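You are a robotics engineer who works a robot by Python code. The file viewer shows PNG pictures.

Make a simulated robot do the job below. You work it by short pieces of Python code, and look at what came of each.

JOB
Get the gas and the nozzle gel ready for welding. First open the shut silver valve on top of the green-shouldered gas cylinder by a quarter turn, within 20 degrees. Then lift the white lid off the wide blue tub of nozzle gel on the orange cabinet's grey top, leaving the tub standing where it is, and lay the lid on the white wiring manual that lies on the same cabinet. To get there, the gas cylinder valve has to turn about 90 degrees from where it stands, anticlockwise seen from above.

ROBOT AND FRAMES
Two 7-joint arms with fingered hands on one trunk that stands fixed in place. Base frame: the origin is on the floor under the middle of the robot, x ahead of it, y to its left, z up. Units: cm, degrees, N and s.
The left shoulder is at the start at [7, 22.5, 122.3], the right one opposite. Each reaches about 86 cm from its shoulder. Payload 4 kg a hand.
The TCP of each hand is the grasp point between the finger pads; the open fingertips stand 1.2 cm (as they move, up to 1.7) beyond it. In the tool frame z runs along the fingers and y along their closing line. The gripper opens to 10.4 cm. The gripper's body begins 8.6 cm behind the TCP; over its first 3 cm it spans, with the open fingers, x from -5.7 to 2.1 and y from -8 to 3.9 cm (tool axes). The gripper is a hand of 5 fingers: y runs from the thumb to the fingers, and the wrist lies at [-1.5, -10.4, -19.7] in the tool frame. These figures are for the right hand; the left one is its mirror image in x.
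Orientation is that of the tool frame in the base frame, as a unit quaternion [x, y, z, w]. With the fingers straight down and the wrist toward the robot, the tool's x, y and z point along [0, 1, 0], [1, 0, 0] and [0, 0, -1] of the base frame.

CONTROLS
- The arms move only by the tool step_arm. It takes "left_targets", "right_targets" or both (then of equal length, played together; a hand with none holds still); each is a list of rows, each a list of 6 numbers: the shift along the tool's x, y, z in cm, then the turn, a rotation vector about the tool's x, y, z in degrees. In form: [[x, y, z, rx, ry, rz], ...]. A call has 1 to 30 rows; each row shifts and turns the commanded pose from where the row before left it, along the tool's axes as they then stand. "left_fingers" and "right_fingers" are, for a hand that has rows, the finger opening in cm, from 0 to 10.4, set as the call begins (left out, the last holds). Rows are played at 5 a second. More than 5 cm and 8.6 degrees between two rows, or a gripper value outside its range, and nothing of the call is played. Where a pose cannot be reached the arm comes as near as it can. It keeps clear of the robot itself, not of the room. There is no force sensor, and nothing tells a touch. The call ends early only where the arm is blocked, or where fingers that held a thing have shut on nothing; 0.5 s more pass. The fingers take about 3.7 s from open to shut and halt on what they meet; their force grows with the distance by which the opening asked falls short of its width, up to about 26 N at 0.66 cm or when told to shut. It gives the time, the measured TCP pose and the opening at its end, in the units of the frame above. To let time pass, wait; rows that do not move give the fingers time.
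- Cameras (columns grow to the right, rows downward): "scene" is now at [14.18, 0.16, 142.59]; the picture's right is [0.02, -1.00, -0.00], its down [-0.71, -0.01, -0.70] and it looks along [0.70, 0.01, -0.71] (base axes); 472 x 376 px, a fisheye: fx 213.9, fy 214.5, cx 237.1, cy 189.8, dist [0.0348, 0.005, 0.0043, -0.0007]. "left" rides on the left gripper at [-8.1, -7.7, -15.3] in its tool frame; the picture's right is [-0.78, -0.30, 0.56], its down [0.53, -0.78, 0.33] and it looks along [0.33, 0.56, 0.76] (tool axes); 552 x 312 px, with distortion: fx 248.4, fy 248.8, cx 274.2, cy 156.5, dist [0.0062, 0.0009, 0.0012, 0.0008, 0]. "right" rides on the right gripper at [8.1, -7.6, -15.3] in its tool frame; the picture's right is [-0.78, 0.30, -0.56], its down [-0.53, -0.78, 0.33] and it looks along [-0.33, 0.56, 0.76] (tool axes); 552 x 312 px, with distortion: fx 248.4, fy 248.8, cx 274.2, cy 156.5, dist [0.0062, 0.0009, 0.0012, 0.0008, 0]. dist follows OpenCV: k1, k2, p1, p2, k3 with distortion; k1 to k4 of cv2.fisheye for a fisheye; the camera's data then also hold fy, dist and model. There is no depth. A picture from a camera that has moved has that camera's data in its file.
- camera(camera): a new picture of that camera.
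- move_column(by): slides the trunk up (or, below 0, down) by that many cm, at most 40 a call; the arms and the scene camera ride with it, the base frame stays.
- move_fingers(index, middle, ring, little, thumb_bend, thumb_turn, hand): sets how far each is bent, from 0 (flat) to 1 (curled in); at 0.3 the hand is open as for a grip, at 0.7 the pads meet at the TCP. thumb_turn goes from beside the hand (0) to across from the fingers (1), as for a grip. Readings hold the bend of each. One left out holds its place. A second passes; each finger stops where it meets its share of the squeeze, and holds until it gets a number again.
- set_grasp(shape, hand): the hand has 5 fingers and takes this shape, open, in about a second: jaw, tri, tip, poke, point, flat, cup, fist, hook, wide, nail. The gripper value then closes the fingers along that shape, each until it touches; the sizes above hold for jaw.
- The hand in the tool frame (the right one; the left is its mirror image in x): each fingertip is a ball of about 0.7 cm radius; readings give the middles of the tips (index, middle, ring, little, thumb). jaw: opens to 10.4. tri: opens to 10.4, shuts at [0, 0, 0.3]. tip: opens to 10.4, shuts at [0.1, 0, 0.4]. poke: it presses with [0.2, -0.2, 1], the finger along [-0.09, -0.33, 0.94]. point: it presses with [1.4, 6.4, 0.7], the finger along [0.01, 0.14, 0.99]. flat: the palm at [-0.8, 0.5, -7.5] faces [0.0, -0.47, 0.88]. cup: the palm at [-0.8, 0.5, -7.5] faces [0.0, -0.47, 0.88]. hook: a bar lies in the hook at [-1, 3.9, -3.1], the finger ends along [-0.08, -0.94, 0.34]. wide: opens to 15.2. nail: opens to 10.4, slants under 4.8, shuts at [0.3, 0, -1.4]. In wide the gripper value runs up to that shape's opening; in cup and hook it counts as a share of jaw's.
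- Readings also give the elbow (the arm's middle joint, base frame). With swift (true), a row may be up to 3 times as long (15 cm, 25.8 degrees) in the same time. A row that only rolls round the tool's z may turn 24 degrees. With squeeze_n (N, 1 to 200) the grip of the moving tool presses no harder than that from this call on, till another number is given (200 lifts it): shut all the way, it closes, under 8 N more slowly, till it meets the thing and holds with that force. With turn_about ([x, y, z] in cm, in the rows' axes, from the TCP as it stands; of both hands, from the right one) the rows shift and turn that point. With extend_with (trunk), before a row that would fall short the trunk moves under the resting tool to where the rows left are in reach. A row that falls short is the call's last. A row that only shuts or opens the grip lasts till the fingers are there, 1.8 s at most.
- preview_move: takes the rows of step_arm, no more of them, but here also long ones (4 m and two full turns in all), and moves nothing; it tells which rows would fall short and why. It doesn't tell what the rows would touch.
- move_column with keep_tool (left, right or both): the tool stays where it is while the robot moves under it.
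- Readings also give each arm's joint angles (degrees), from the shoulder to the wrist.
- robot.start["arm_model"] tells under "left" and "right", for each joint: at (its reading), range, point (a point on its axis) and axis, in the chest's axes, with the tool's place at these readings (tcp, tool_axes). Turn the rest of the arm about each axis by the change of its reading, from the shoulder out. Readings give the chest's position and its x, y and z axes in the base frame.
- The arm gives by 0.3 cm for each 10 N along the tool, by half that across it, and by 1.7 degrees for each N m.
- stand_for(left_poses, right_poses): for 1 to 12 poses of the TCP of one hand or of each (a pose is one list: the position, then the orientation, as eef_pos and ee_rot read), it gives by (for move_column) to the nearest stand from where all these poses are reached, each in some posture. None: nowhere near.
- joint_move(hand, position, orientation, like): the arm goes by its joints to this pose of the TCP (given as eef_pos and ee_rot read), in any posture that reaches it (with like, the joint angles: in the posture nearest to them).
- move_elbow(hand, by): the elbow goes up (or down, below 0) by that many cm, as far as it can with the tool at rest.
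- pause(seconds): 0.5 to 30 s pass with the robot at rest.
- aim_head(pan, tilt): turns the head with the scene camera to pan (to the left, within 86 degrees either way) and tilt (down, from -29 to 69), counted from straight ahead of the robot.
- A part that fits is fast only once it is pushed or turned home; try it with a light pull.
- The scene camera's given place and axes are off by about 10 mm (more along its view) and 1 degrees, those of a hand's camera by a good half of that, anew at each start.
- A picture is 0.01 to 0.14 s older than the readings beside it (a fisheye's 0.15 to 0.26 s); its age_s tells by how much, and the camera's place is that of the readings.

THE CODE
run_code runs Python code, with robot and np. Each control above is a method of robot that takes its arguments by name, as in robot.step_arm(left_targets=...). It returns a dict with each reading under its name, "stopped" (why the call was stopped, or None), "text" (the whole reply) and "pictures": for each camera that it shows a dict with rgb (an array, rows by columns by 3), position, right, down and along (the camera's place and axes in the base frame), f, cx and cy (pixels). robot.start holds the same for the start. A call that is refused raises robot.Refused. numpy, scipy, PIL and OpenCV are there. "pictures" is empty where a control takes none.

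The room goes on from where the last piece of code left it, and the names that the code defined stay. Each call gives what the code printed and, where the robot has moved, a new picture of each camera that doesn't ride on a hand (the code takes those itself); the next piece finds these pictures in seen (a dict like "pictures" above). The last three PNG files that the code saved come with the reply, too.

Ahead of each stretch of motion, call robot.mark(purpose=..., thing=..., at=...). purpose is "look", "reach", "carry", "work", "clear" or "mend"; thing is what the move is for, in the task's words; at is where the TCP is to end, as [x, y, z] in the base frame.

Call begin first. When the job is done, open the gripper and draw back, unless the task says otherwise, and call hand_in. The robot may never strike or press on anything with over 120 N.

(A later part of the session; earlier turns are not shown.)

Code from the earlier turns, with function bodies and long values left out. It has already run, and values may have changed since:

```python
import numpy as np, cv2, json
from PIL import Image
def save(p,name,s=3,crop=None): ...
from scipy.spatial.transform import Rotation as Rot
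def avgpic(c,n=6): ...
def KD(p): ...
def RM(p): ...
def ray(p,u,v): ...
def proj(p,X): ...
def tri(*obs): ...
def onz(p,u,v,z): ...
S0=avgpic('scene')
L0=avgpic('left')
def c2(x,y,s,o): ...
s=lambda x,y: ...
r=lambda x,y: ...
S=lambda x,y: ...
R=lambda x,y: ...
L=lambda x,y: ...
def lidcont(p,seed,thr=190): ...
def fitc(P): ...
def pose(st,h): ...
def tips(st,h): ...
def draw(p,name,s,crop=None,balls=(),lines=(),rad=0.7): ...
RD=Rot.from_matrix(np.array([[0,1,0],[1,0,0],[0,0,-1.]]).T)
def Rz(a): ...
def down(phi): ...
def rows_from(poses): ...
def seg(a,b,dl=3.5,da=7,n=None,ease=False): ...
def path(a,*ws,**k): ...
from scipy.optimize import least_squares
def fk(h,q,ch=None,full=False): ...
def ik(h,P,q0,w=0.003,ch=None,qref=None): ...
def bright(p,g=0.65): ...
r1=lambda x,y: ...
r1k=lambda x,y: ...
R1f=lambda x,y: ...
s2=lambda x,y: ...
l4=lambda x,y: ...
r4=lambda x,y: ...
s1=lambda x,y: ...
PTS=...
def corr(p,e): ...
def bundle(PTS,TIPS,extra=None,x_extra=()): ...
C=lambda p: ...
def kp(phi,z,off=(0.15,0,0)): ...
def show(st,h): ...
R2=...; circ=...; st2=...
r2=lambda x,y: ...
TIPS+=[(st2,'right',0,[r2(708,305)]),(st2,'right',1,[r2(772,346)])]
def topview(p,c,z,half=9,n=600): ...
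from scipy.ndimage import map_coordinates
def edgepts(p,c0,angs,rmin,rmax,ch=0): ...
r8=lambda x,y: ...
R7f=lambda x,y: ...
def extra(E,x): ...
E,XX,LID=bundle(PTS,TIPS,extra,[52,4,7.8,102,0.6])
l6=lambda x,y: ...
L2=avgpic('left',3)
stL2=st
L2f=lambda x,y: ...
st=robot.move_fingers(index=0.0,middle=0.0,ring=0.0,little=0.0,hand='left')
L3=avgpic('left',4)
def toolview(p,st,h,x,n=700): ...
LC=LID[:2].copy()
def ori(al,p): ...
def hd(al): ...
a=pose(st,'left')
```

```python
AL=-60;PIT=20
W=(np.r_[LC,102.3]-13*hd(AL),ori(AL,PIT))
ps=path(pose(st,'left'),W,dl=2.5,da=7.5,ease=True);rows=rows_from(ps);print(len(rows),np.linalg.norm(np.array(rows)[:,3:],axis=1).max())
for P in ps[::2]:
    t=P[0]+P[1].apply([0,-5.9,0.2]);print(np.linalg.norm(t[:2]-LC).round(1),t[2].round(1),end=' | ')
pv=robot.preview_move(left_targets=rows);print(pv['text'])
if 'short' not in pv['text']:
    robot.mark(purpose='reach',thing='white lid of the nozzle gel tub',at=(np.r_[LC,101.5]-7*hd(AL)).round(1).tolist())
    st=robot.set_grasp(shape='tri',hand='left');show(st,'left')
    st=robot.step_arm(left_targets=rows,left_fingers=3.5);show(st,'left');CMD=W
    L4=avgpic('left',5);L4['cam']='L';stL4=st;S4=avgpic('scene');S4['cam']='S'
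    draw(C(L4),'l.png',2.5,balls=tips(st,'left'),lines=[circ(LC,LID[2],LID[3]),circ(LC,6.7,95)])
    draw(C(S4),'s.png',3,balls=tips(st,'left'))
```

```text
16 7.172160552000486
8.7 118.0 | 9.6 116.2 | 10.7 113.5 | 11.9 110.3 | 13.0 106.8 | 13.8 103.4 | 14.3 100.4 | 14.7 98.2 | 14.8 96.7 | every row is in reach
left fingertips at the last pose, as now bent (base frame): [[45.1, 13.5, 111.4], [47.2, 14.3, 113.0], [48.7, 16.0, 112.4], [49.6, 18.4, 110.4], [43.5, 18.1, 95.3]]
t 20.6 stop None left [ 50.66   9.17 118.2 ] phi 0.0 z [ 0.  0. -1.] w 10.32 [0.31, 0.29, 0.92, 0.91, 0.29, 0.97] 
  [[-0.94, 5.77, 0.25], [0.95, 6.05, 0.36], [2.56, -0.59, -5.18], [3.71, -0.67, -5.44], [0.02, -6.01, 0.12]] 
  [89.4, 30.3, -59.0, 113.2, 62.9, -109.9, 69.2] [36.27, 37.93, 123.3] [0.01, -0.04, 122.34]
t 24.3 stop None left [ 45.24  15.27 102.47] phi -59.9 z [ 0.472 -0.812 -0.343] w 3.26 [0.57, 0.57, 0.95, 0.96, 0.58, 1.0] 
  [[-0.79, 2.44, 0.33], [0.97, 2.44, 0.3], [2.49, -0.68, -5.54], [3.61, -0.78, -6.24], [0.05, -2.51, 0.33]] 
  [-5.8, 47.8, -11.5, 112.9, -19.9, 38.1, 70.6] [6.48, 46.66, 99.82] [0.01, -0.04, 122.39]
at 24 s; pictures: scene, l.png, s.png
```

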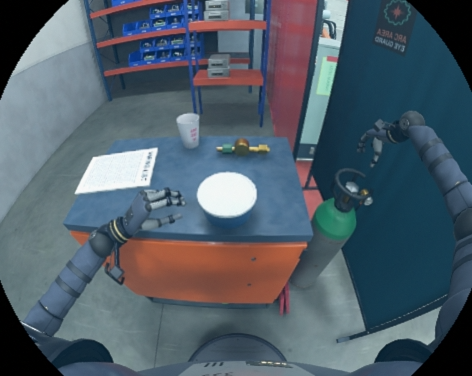

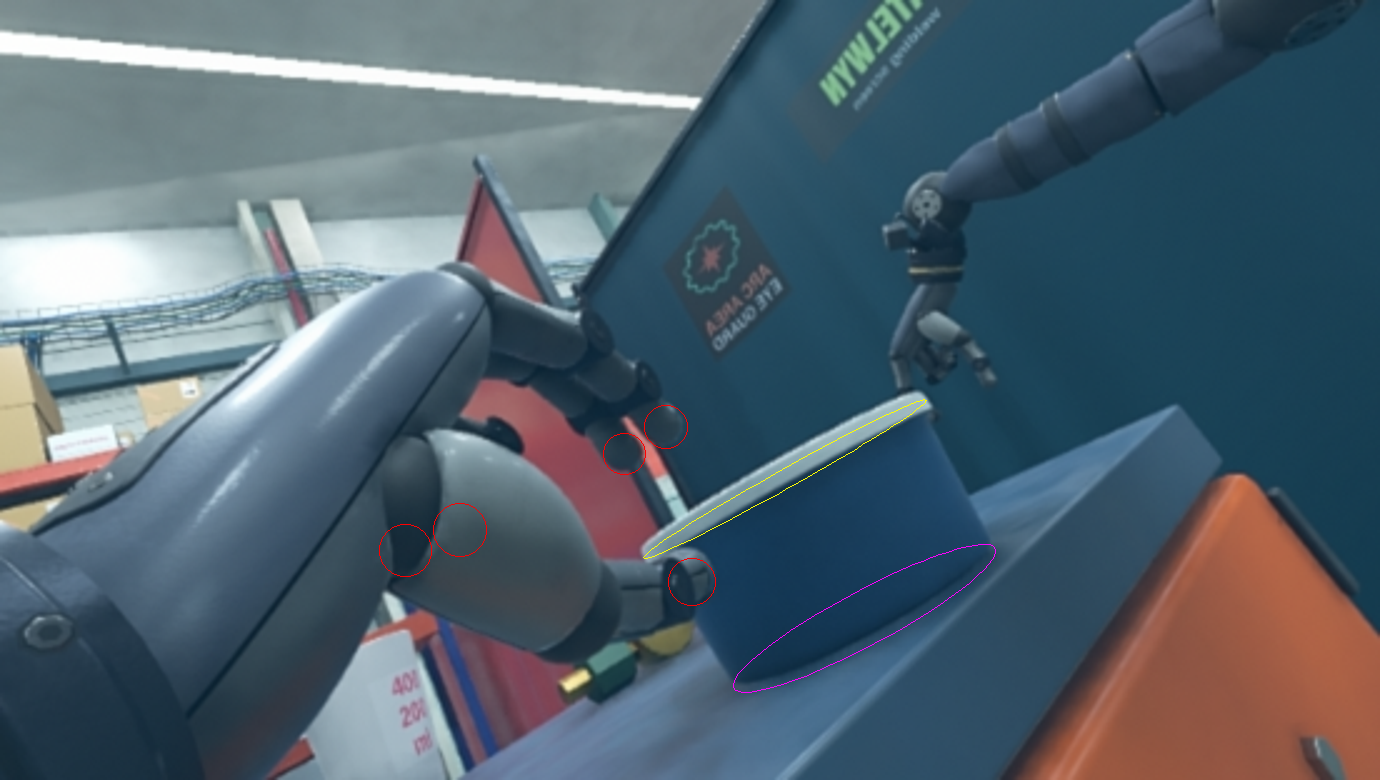

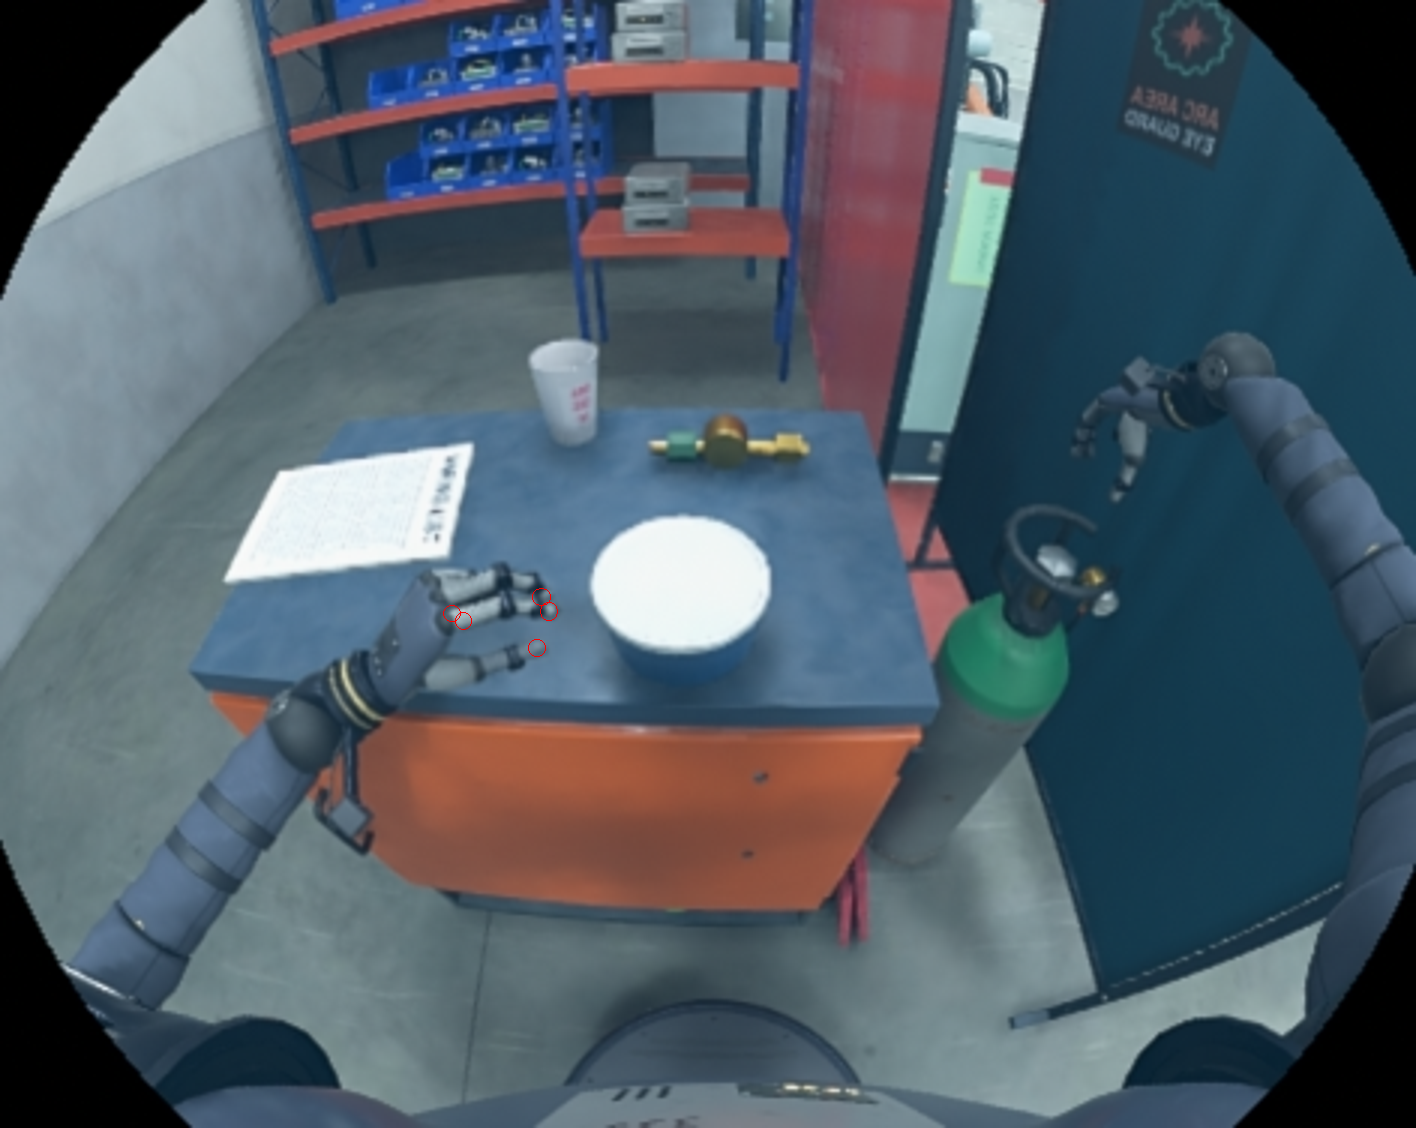

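```python
def sideview(p,c,z0=93,z1=107,half=13,sc=55,grid=True):
    d=np.r_[c[:2]-p['position'][:2],0];d/=np.linalg.norm(d);rt=np.array([d[1],-d[0],0])
    us=np.arange(-half,half,1/sc);zs=np.arange(z1,z0,-1/sc);Z,U=np.meshgrid(zs,us,indexing='ij')
    X=np.r_[c[:2],0]+U.reshape(-1,1)*rt+Z.reshape(-1,1)*[0,0,1]
    uv=proj(p,X).reshape(*U.shape,2).astype(np.float32);im=cv2.remap(p['rgb'],uv[...,0],uv[...,1],cv2.INTER_CUBIC)
    if grid:
        for u in range(-half,half+1):
            for z in range(z0,z1+1): cv2.circle(im,(int((u+half)*sc),int((z1-z)*sc)),2 if (u%5==0 and z%5==0) else 1,(255,255,0),-1)
    return im
Image.fromarray(sideview(bright(C(L4),0.5),LC)).save('t.png')
save(bright(L4,0.5),'l.png',7,(230,140,410,290));print(C(L4)['position'])
```

```text
[ 29.36639009  25.87985858 100.17146733]
at 24 s; pictures: t.png, l.png
```

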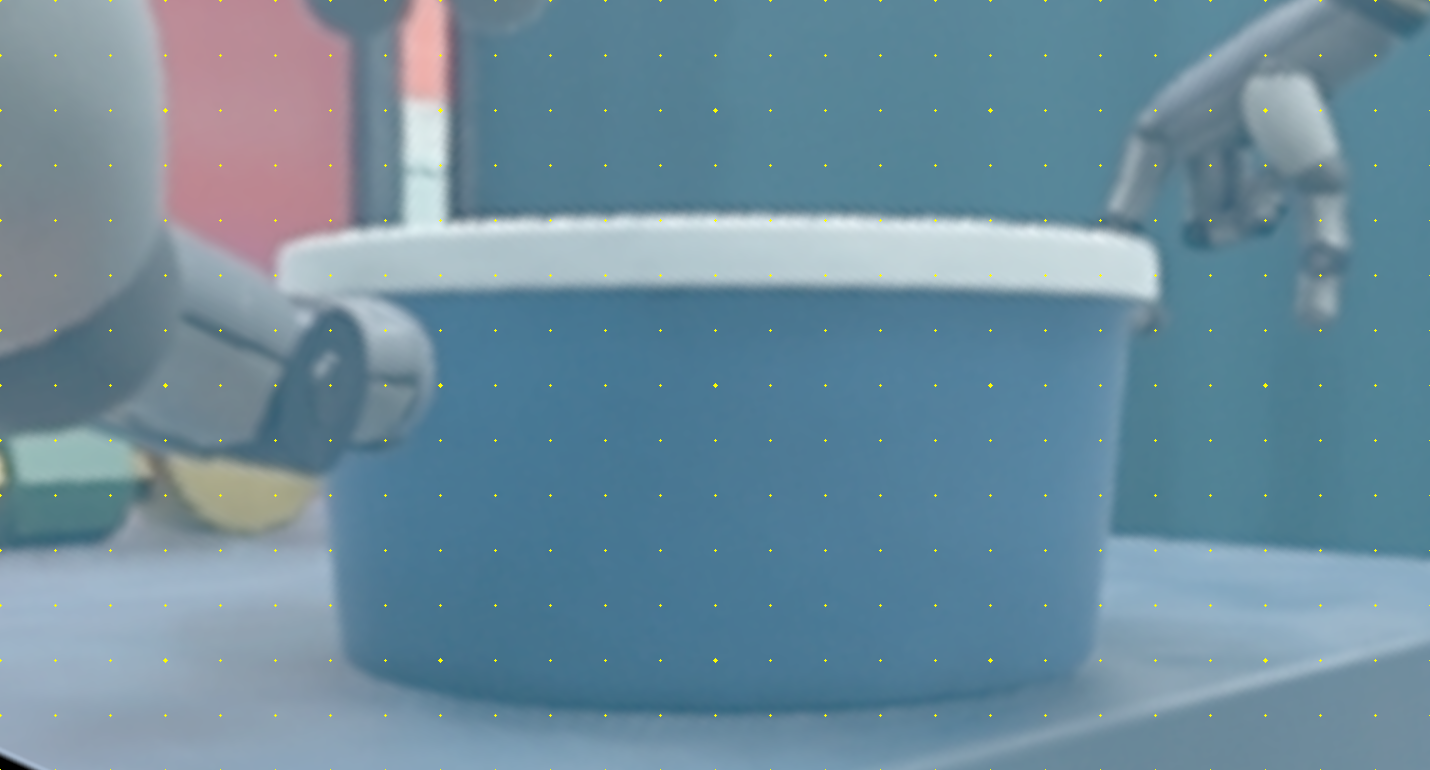

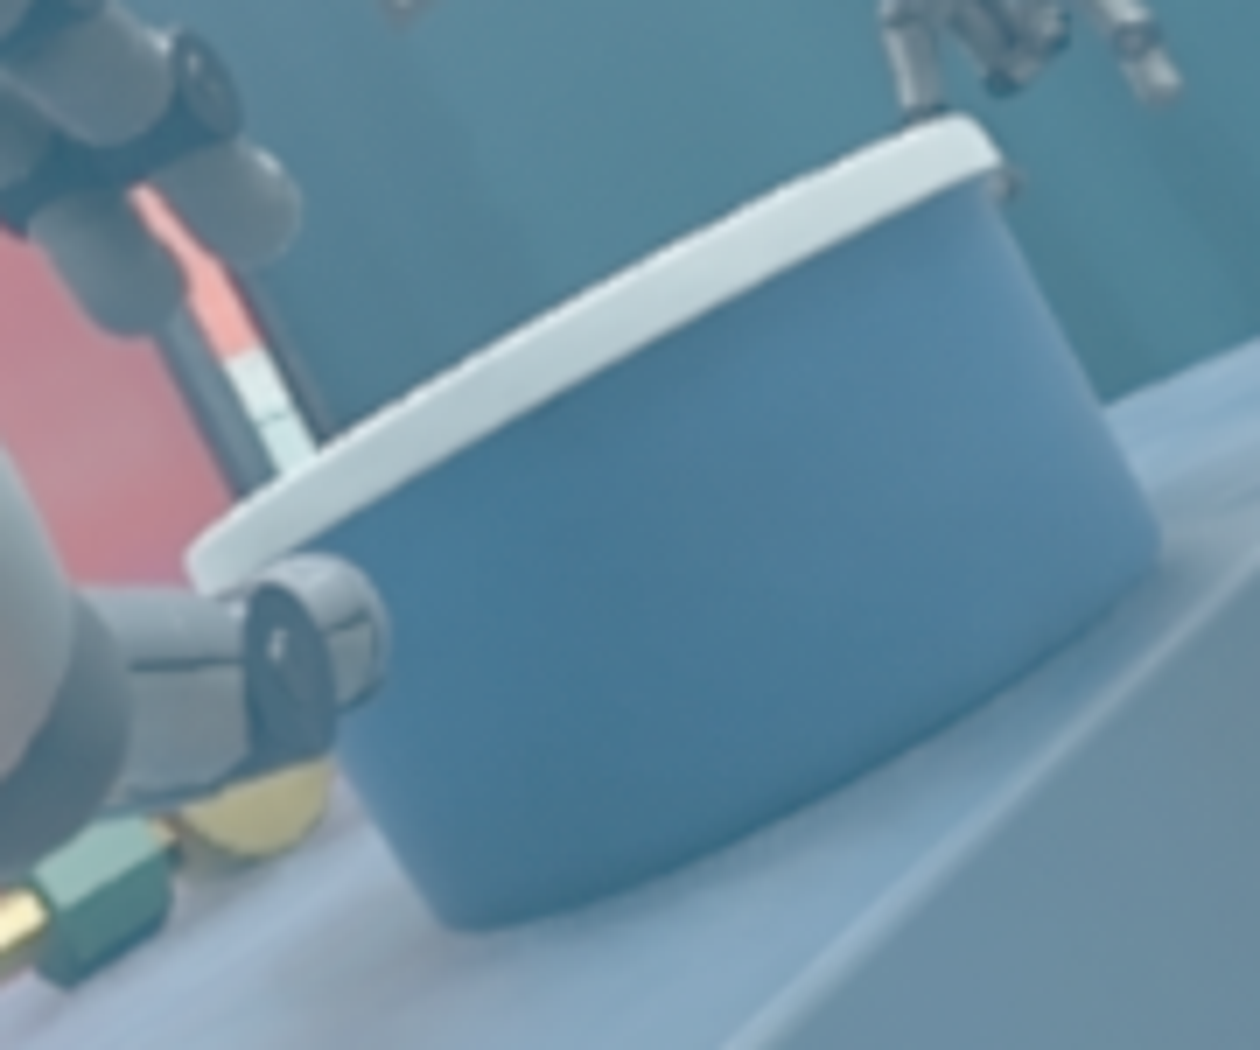

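```python
L4f=lambda x,y:(L4,)+c2(x,y,2.5,(0,0)); l47=lambda x,y:(L4,)+c2(x,y,7,(230,140)); S4f=lambda x,y:(S4,)+c2(x,y,3,(0,0))
PTS['cnr'].append(L4f(1176,405));PTS['rtip2'].append(L4f(563,690));PTS['gnut'].append(L4f(610,665))
TIPS+=[(stL4,'left',0,[l47(240,205)]),(stL4,'left',1,[l47(130,278)]),(stL4,'left',4,[l47(322,622)]),(stL4,'right',4,[l47(1160,82)])]
def rimedges(p,LCx,zt,zb,r_,angs):
    q=C(p);g=p['rgb'][:,:,0].astype(float);T=[];B=[]
    for a_ in angs:
        zz=np.arange(zb-0.8,zt+0.8,0.01);X=np.c_[np.full((len(zz),2),LCx+r_*hd(a_)[:2]),zz];uv=proj(q,X)
        d=np.gradient(map_coordinates(g,[uv[:,1],uv[:,0]],order=3));B.append(uv[np.argmax(d)]);T.append(uv[np.argmin(d)])
    return np.array(T),np.array(B)
T4,B4=rimedges(L4,LC,102.4,101.4,7.75,range(112,185,12))
sil4=[l47(192,575)[1:],l47(993,143)[1:]]
tt=np.linspace(0,2*np.pi,721)
def dcurve(q,pts,c,r_,z,a0,a1):
    t=np.radians(np.linspace(a0,a1,120));uv=proj(q,np.c_[c[0]+r_*np.cos(t),c[1]+r_*np.sin(t),np.full(len(t),z)]);out=[]
    for p_ in pts:
        i=min(np.argmin(np.linalg.norm(uv-p_,axis=1)),len(t)-2);d=uv[i+1]-uv[i];d/=np.linalg.norm(d);e=p_-uv[i];out.append(d[0]*e[1]-d[1]*e[0])
    return np.array(out)
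def extra2(E,x):
    cx,cy,r_,zt,t,rnd=x
    res=[extra(E,[cx,cy,r_,zt-rnd,t-rnd]),[(rnd-0.15)/0.08]]
    q=corr(L4,E[2])
    res+=[dcurve(q,T4,(cx,cy),r_,zt,90,200)/0.7,dcurve(q,B4,(cx,cy),r_,zt-t,90,200)/0.7]
    for u,v in sil4:
        o,d=ray(q,u,v);d=d[:2]/np.linalg.norm(d[:2]);e=np.array([cx,cy])-o[:2];res.append([(abs(d[0]*e[1]-d[1]*e[0])-r_)/0.07])
    return np.concatenate(res)
E,XX,LID=bundle(PTS,TIPS,extra2,[52,4,7.75,102.2,1.0,0.15])
LC=LID[:2].copy()
draw(bright(C(L4)),'l.png',7,(230,140,410,290),balls=tips(st,'left'),lines=[circ(LC,LID[2],LID[3]),circ(LC,LID[2],LID[3]-LID[4]),circ(LC,6.65,95.2)])
draw(bright(C(S4)),'s.png',10,(130,160,270,240),balls=tips(st,'left')[[0,1,4]],lines=[circ(LC,LID[2],LID[3]),circ(LC,LID[2],LID[3]-LID[4])])
```

```text
[[-0.74  0.3  -0.17 -0.99  0.49 -0.05]
 [-0.32 -0.19 -0.57 -0.3  -0.4  -0.46]
 [ 0.36  0.13 -0.61 -0.04  1.04 -0.16]] 
 [[0.24 0.28 0.3  0.22 0.22 0.17]
 [0.17 0.12 0.23 0.14 0.16 0.15]
 [0.19 0.16 0.21 0.27 0.29 0.18]] [0.37 0.31] [0.29 0.3 ] rms 0.56 2.3
extra [ 51.68   3.97   7.73 102.34   0.93   0.18] [0.1  0.09 0.05 0.15 0.04 0.07]
knob [ 67.84 -43.5   88.74] [0.06 0.07 0.34]
endfar [ 71.26 -49.7   91.54] [0.07 0.12 0.34]
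endnear [ 64.47 -50.05  91.04] [0.12 0.16 0.36]
foot [156.58 -54.66  -6.17] [4.14 1.   5.93]
foot2 [ 19.35 -62.41   1.85] [0.56 0.54 1.46]
cfr [ 89.67 -19.15  94.86] [1.3  0.22 1.06]
cnr [ 43.11 -19.15  95.18] [0.11 0.13 0.19]
rtip [77.28 -9.98 97.67] [0.54 0.15 0.5 ]
rnut [76.98 -7.68 98.23] [0.49 0.13 0.44]
rtip2 [77.7   8.9  97.52] [0.32 0.21 0.21]
gnut [77.52  5.14 97.43] [0.31 0.21 0.23]
lobe0 [ 70.64 -43.36  88.97] [0.15 0.26 0.73]
lobe1 [ 69.31 -45.85  89.1 ] [0.14 0.26 0.59]
lobe2 [ 66.48 -46.16  88.75] [0.22 0.29 0.63]
lobe3 [ 64.82 -43.61  88.84] [0.26 0.25 0.64]
lobe4 [ 66.4  -41.03  88.63] [0.26 0.23 0.72]
lobe5 [ 69.3  -40.87  89.25] [0.16 0.18 0.63]
at 24 s; pictures: l.png, s.png
```

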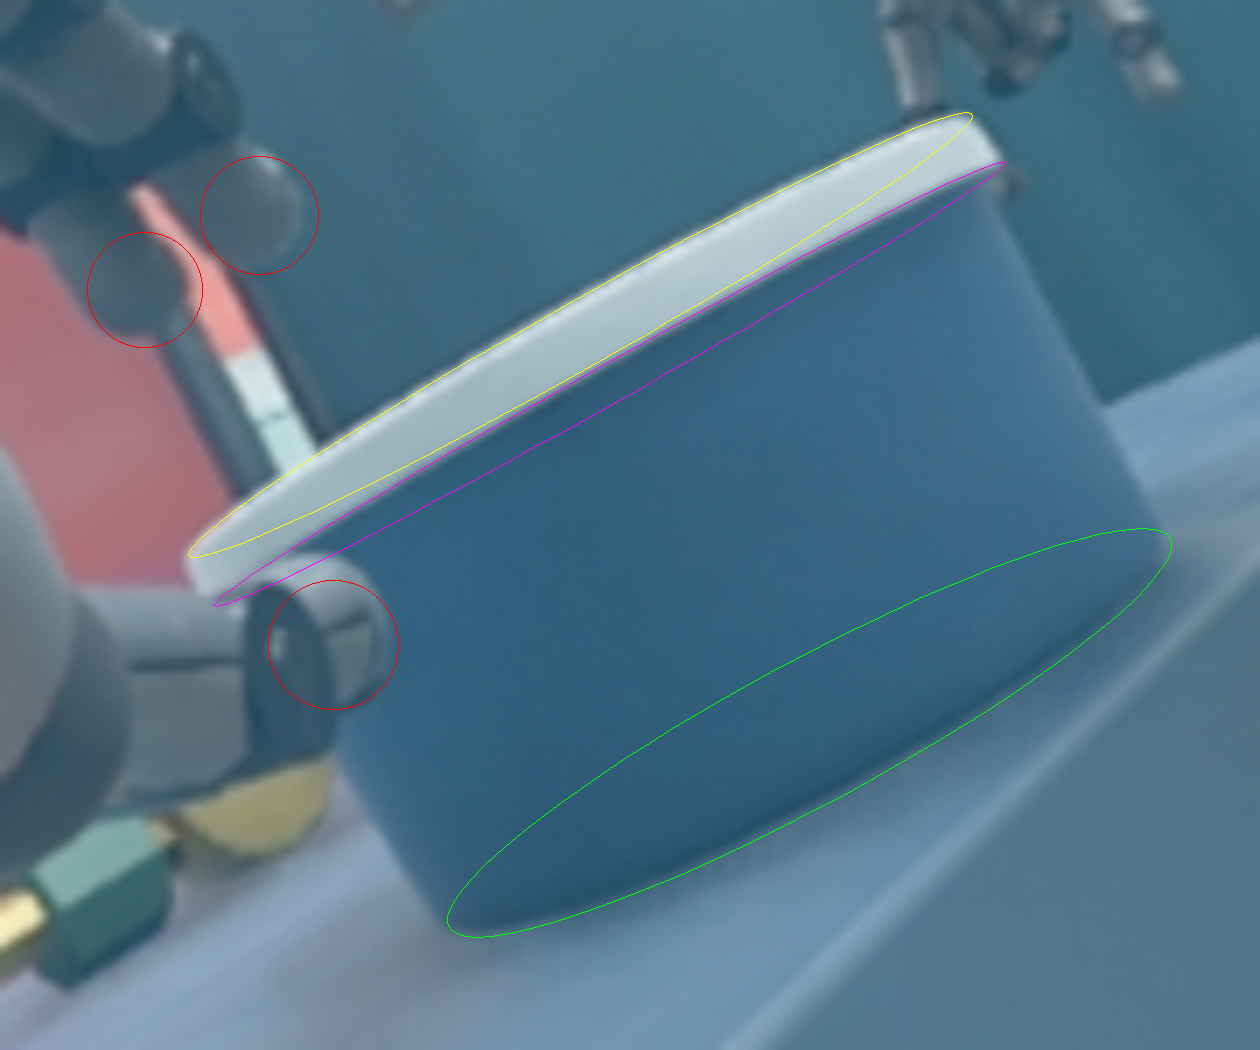

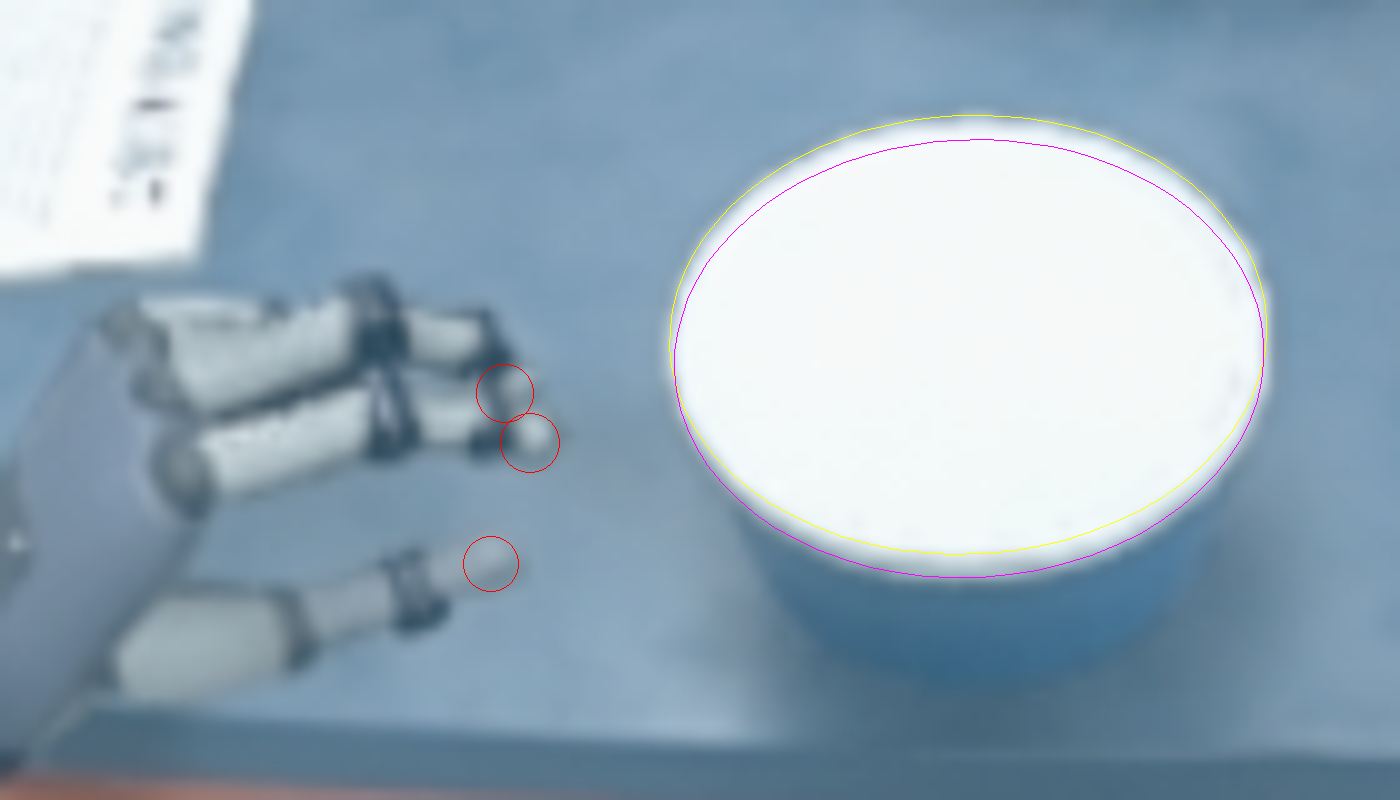

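```python
AL=-52;PIT=15
def gp(R_,z=101.97,p=None): return (np.r_[LC,z]-R_*hd(AL),ori(AL,PIT if p is None else p))
def go(ps,**k):
    global st,CMD
    st=robot.step_arm(left_targets=rows_from(ps),**k);CMD=ps[-1];show(st,'left');print('cmd',CMD[0].round(2))
def look(n=3,lines=None,crop=(200,110,460,312)):
    global Lp,Sp
    Lp=avgpic('left',n);Lp['cam']='L';Sp=avgpic('scene',n);Sp['cam']='S'
    ln=[circ(LC,LID[2],LID[3]),circ(LC,LID[2],LID[3]-LID[4]),circ(LC,6.55,95.3)] if lines is None else lines
    draw(bright(C(Lp)),'l.png',5,crop,balls=tips(st,'left')[[0,1,4]],lines=ln)
    draw(C(Sp),'s.png',9,(140,150,280,240),balls=tips(st,'left')[[0,1,4]],lines=ln)
ps=path(CMD,gp(10.3),dl=0.9,da=2.5)+seg(gp(10.3),gp(8.5),n=3)
pv=robot.preview_move(left_targets=rows_from(ps+[gp(7.8),gp(7.8,108)]));print(pv['text'])
if 'short' not in pv['text']:
    robot.mark(purpose='reach',thing='white lid of the nozzle gel tub',at=gp(7.8)[0].round(1).tolist())
    go(ps,left_fingers=2.1);look(4);L5,S5,stL5=Lp,Sp,st
    T=tips(st,'left');print(np.linalg.norm(T[:,:2]-LC,axis=1).round(2),T[:,2].round(2))
```

```text
every row is in reach
left fingertips at the last pose, as now bent (base frame): [[46.9, 8.9, 110.3], [48.2, 10.0, 110.3], [45.5, 16.1, 108.9], [45.9, 17.3, 109.0], [46.7, 10.5, 105.6]]
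t 26.1 stop None left [ 46.49  10.92 102.25] phi -52.4 z [ 0.594 -0.761 -0.263] w 2.1 [0.62, 0.62, 0.95, 0.96, 0.62, 1.0] 
  [[-0.84, 1.66, 0.4], [0.88, 1.82, 0.33], [2.49, -0.68, -5.54], [3.61, -0.78, -6.24], [0.03, -1.93, 0.31]] 
  [-6.2, 36.3, -14.7, 115.4, -23.0, 29.2, 62.5] [5.96, 41.58, 95.51] [0.03, -0.06, 122.38]
cmd [ 46.44  10.67 101.97]
[ 7.87  7.94 14.44 15.37  8.88] [103.74 103.92 103.06 103.15 100.31]
at 26 s; pictures: scene, l.png, s.png
```

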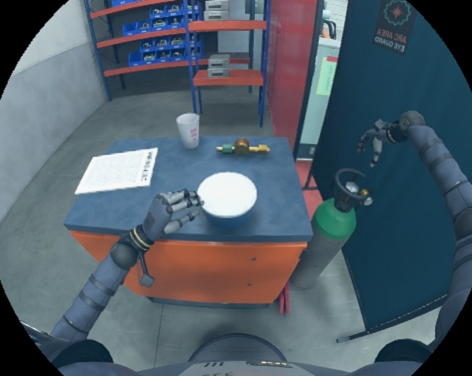

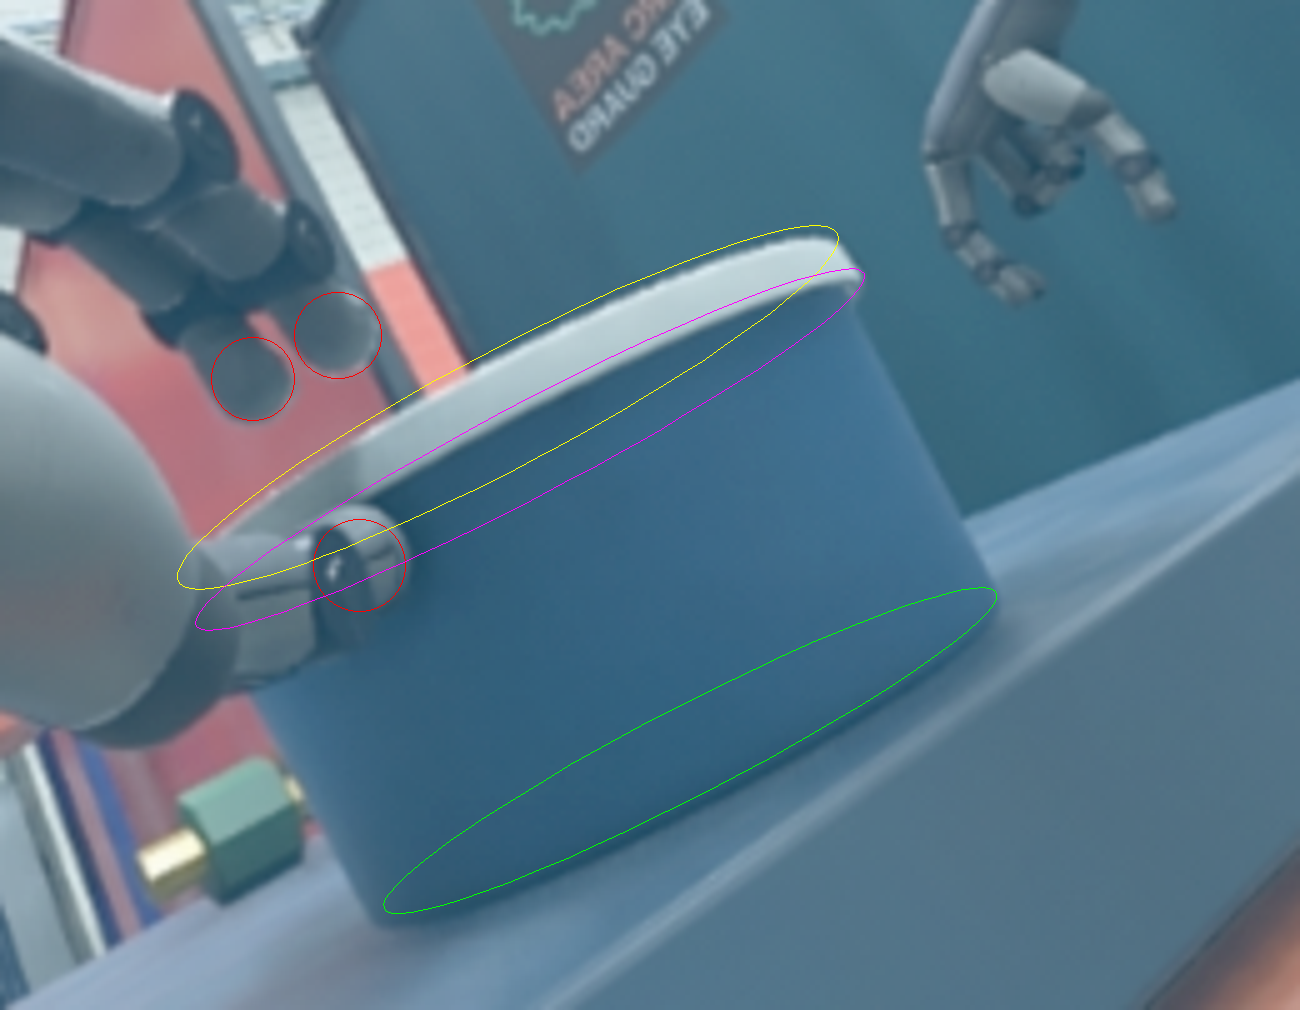

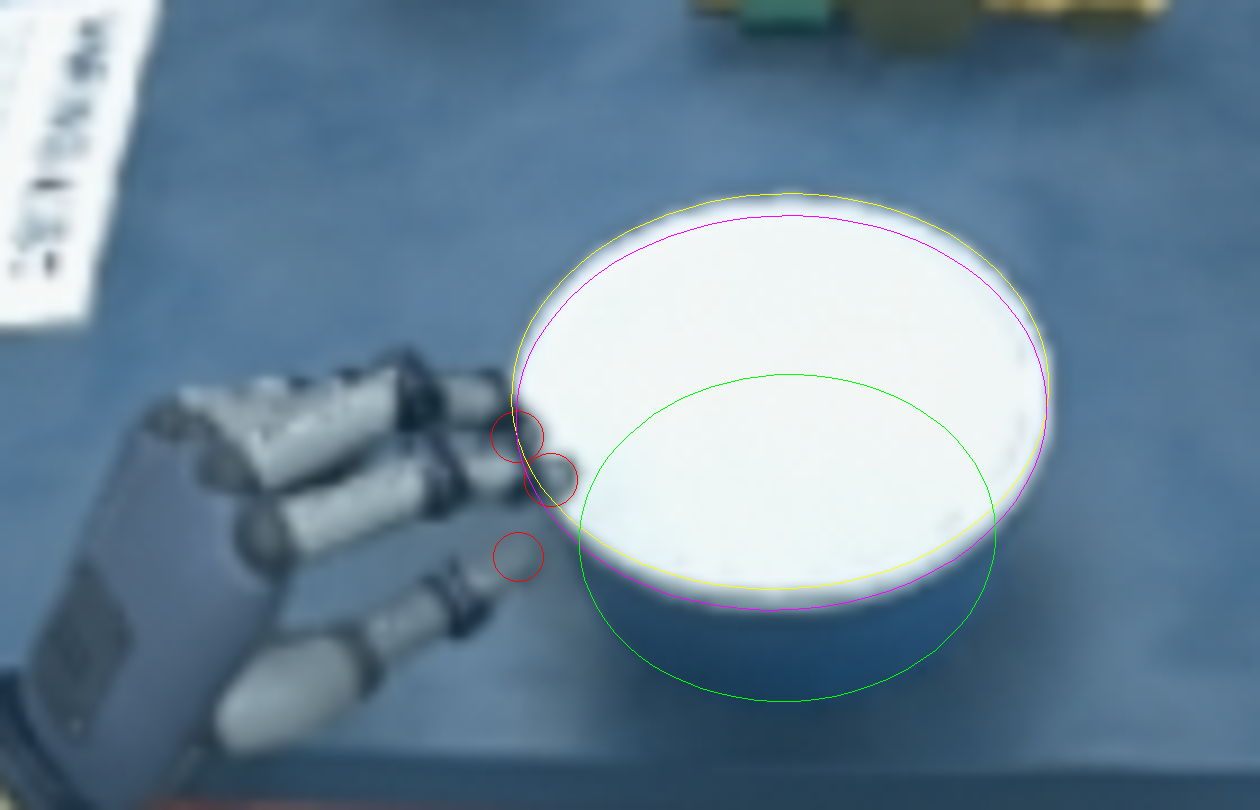

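```python
l5=lambda x,y:(L5,)+c2(x,y,5,(200,110))
T5,B5=rimedges(L5,LC,102.15,101.2,7.73,range(135,210,8))
q=C(L5)
def f(x):
    c=x[:2];r=[dcurve(q,np.vstack([T5,[l5(250,508)[1:],l5(300,470)[1:],l5(215,536)[1:]]]),c,7.68,x[2],50,230),dcurve(q,B5,c,7.73,x[2]-x[3],50,230),[(x[3]-0.93)/0.05]]
    o,d=ray(q,*l5(853,266)[1:]);d=d[:2]/np.linalg.norm(d[:2]);e=c-o[:2];r.append([(abs(d[0]*e[1]-d[1]*e[0])-7.73)/0.07])
    r.append((c-LC)/0.3)
    return np.concatenate(r)
so=least_squares(f,[*LC,102.2,0.93]);print(so.x,so.fun.round(1))
Image.fromarray(sideview(bright(C(L5),0.5),LC)).save('t.png')
print(pose(st,'left')[1].inv().apply(L5['position']-pose(st,'left')[0]), pose(stL4,'left')[1].inv().apply(L4['position']-pose(stL4,'left')[0]))
```

```text
[ 51.72298623   4.09890552 102.18766249   0.92439315] [-0.  -0.1  0.   0.1  0.   0.3  0.1  0.3  0.4 -0.1 -0.1 -0.6 -0.1 -0.1
 -0.1 -0.1  0.  -0.1  0.1  0.   0.   0.   0.1 -0.1  0.2  0.2  0.4]
[ -8.17405169  -7.68517425 -15.11201098] [ -7.98567213  -7.58596224 -15.27794219]
at 26 s; pictures: t.png
```

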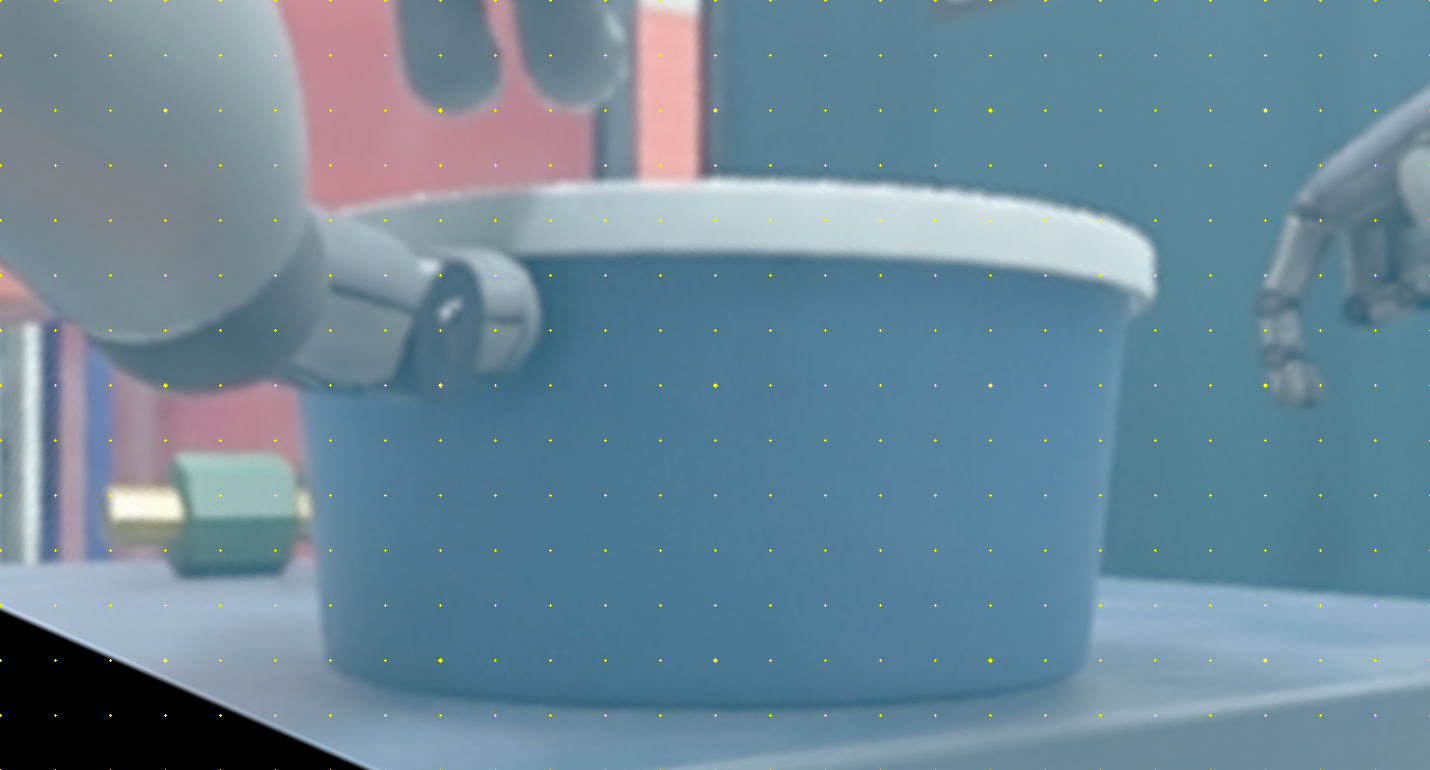

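```python
def sh(P,f=0,u=0,l=0): return (P[0]+f*hd(AL)+l*hd(AL+90)+np.array([0,0,u]),P[1])
def lidS(p):
    e=edgepts(p,(226.5,194),range(-150,110,10),15,36);q=C(p);D=np.array([ray(q,u,v)[1] for u,v in e]);o=q['position']
    def f(x): return np.minimum(*[np.linalg.norm((o+D*((z-o[2])/D[:,2:3]))[:,:2]-x[:2],axis=1) for z in (102.16,101.41)])-7.73
    return least_squares(f,LC).x.round(2)
print(lidS(S4),lidS(S5))
go([CMD,sh(CMD,0.25,-0.3),sh(CMD,0.52,-0.42),sh(CMD,0.72,-0.42)])
look(3);print(lidS(Sp));draw(bright(C(Lp)),'l0.png',8,(220,160,340,260),balls=tips(st,'left')[[0,1,4]])
go([CMD,CMD],left_fingers=0,squeeze_n=14)
look(3);print(lidS(Sp));L6,S6,stL6=Lp,Sp,st
T=tips(st,'left');print(np.linalg.norm(T[:,:2]-LC,axis=1).round(2),T[:,2].round(2))
```

```text
[51.67  3.91] [51.68  3.9 ]
t 27.0 stop None left [ 46.87  10.31 101.7 ] phi -52.3 z [ 0.594 -0.761 -0.262] w 2.1 [0.62, 0.62, 0.95, 0.96, 0.62, 1.0] 
  [[-0.84, 1.66, 0.4], [0.88, 1.82, 0.33], [2.49, -0.68, -5.54], [3.61, -0.78, -6.24], [0.03, -1.93, 0.31]] 
  [-5.2, 35.4, -15.8, 114.3, -23.4, 29.3, 62.0] [6.63, 41.1, 94.91] [-0.0, -0.04, 122.38]
cmd [ 46.89  10.1  101.55]
[51.67  3.91]
t 28.5 stop None left [ 46.87  10.29 101.68] phi -52.4 z [ 0.594 -0.761 -0.263] w 0.36 [0.67, 0.68, 0.98, 0.99, 0.68, 1.0] 
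  [[-0.99, 0.95, 0.31], [0.89, 1.03, 0.42], [2.47, -0.7, -5.95], [3.58, -0.7, -6.6], [0.04, -1.01, 0.3]] 
  [-5.2, 35.5, -15.8, 114.3, -23.4, 29.3, 62.1] [6.63, 41.1, 94.91] [-0.01, -0.01, 122.39]
cmd [ 46.89  10.1  101.55]
[51.68  3.87]
[ 7.44  7.33 14.1  14.95  7.92] [102.51 102.56 102.57 102.75 100.63]
at 29 s; pictures: scene, l0.png, l.png, s.png
```

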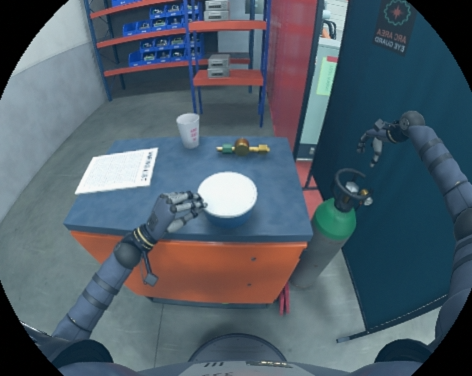

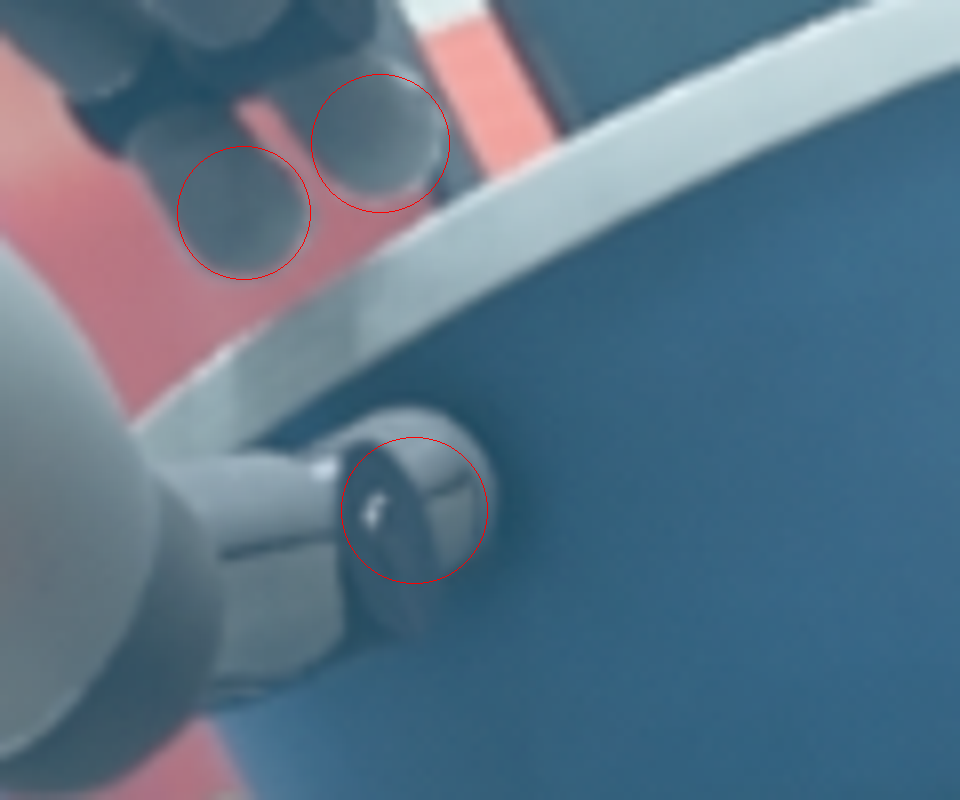

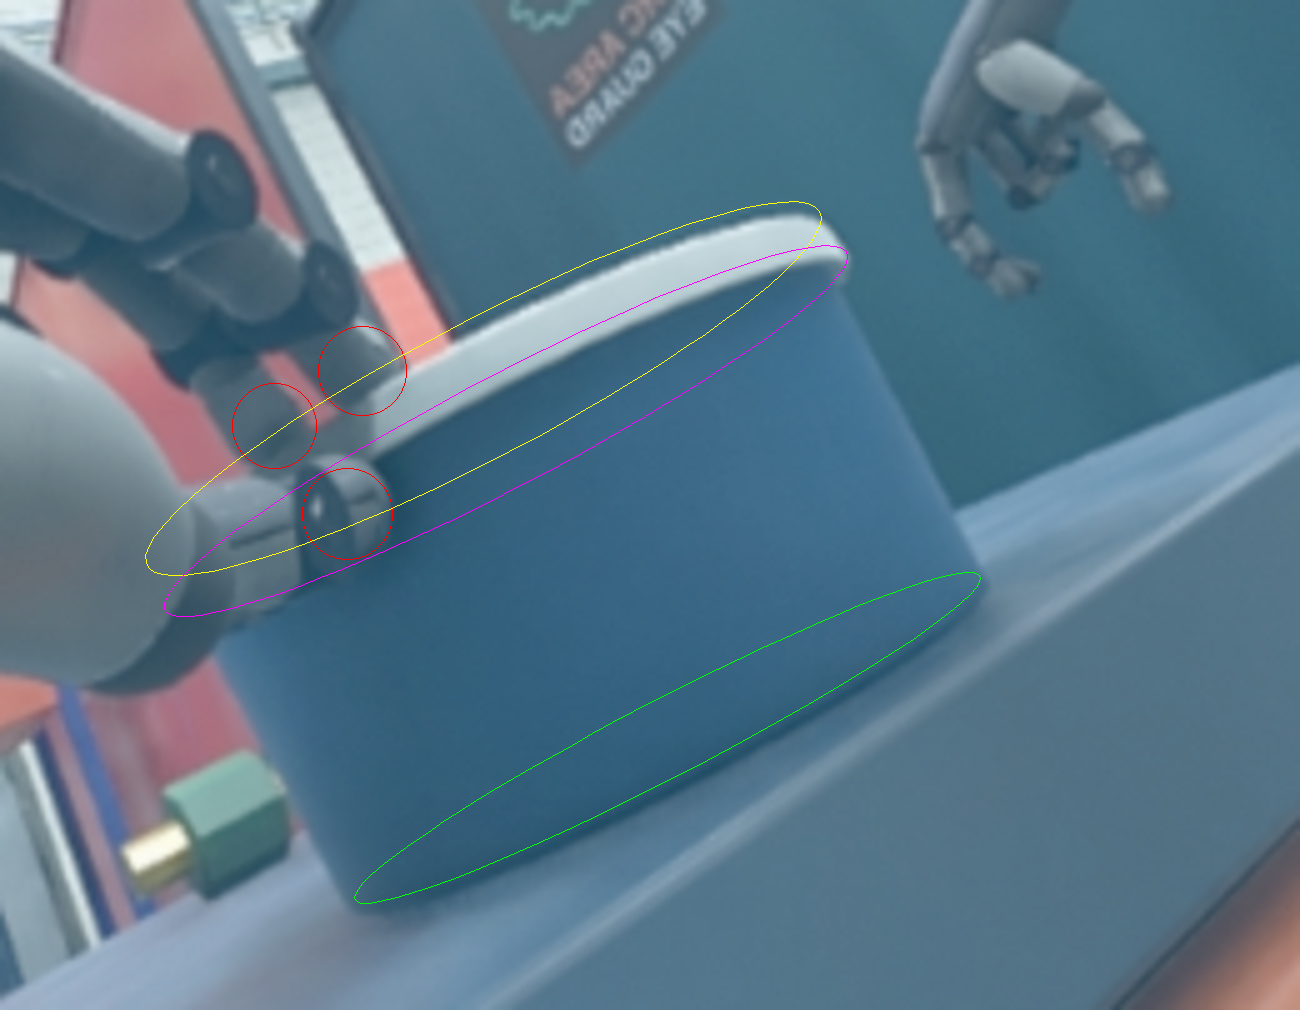

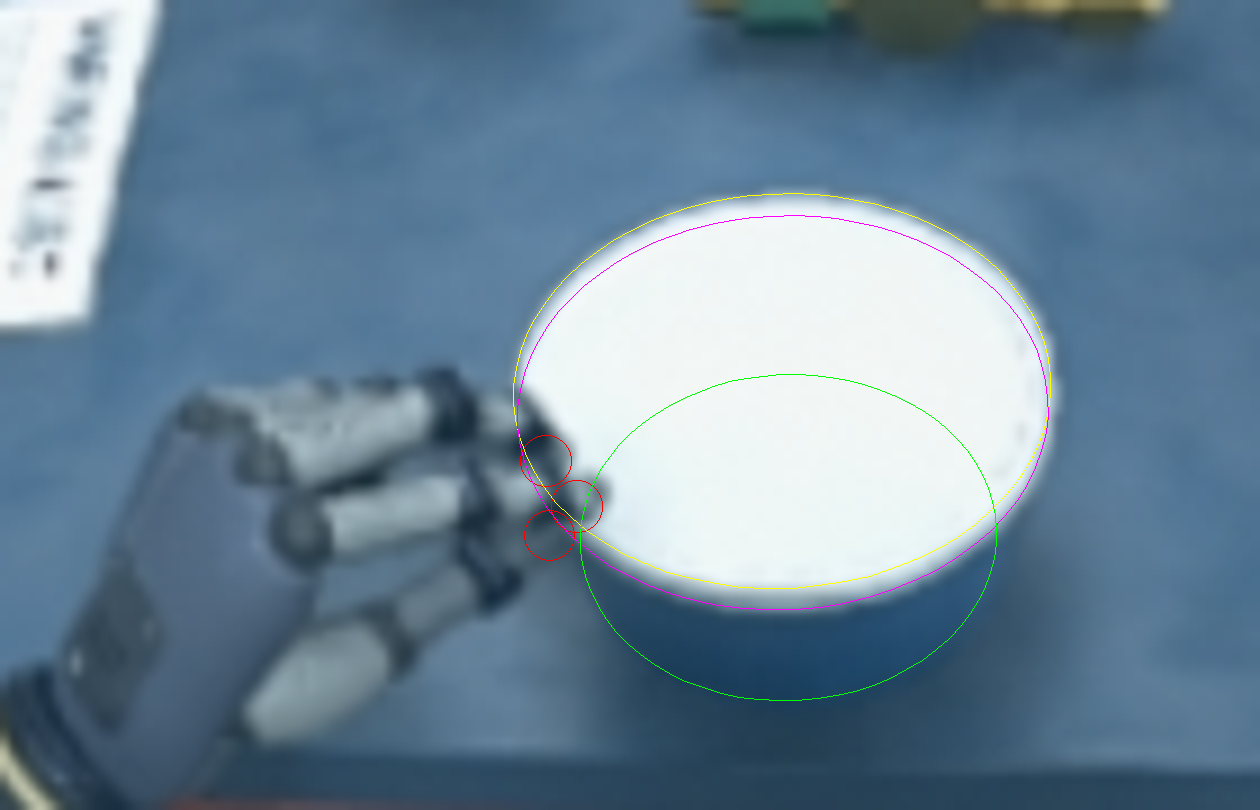

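```python
robot.mark(purpose='carry',thing='white lid of the nozzle gel tub',at=[60.5,46,97.5])
go([CMD]+[sh(CMD,0,u) for u in [0.3,0.7,1.2,1.7,2.2]])
look(2)
```

```text
t 30.0 stop None left [ 47.02  10.11 103.91] phi -52.2 z [ 0.593 -0.763 -0.256] w 0.28 [0.71, 0.71, 1.0, 1.0, 0.73, 1.0] 
  [[-0.85, 0.44, 0.24], [0.9, 0.54, 0.16], [2.51, -0.48, -6.49], [3.73, -0.63, -7.06], [0.1, -0.18, 0.01]] 
  [-4.1, 37.1, -15.8, 117.3, -22.8, 26.2, 63.8] [6.72, 42.2, 95.57] [-0.02, -0.03, 122.39]
cmd [ 46.89  10.1  103.75]
at 30 s; pictures: scene, l.png, s.png
```

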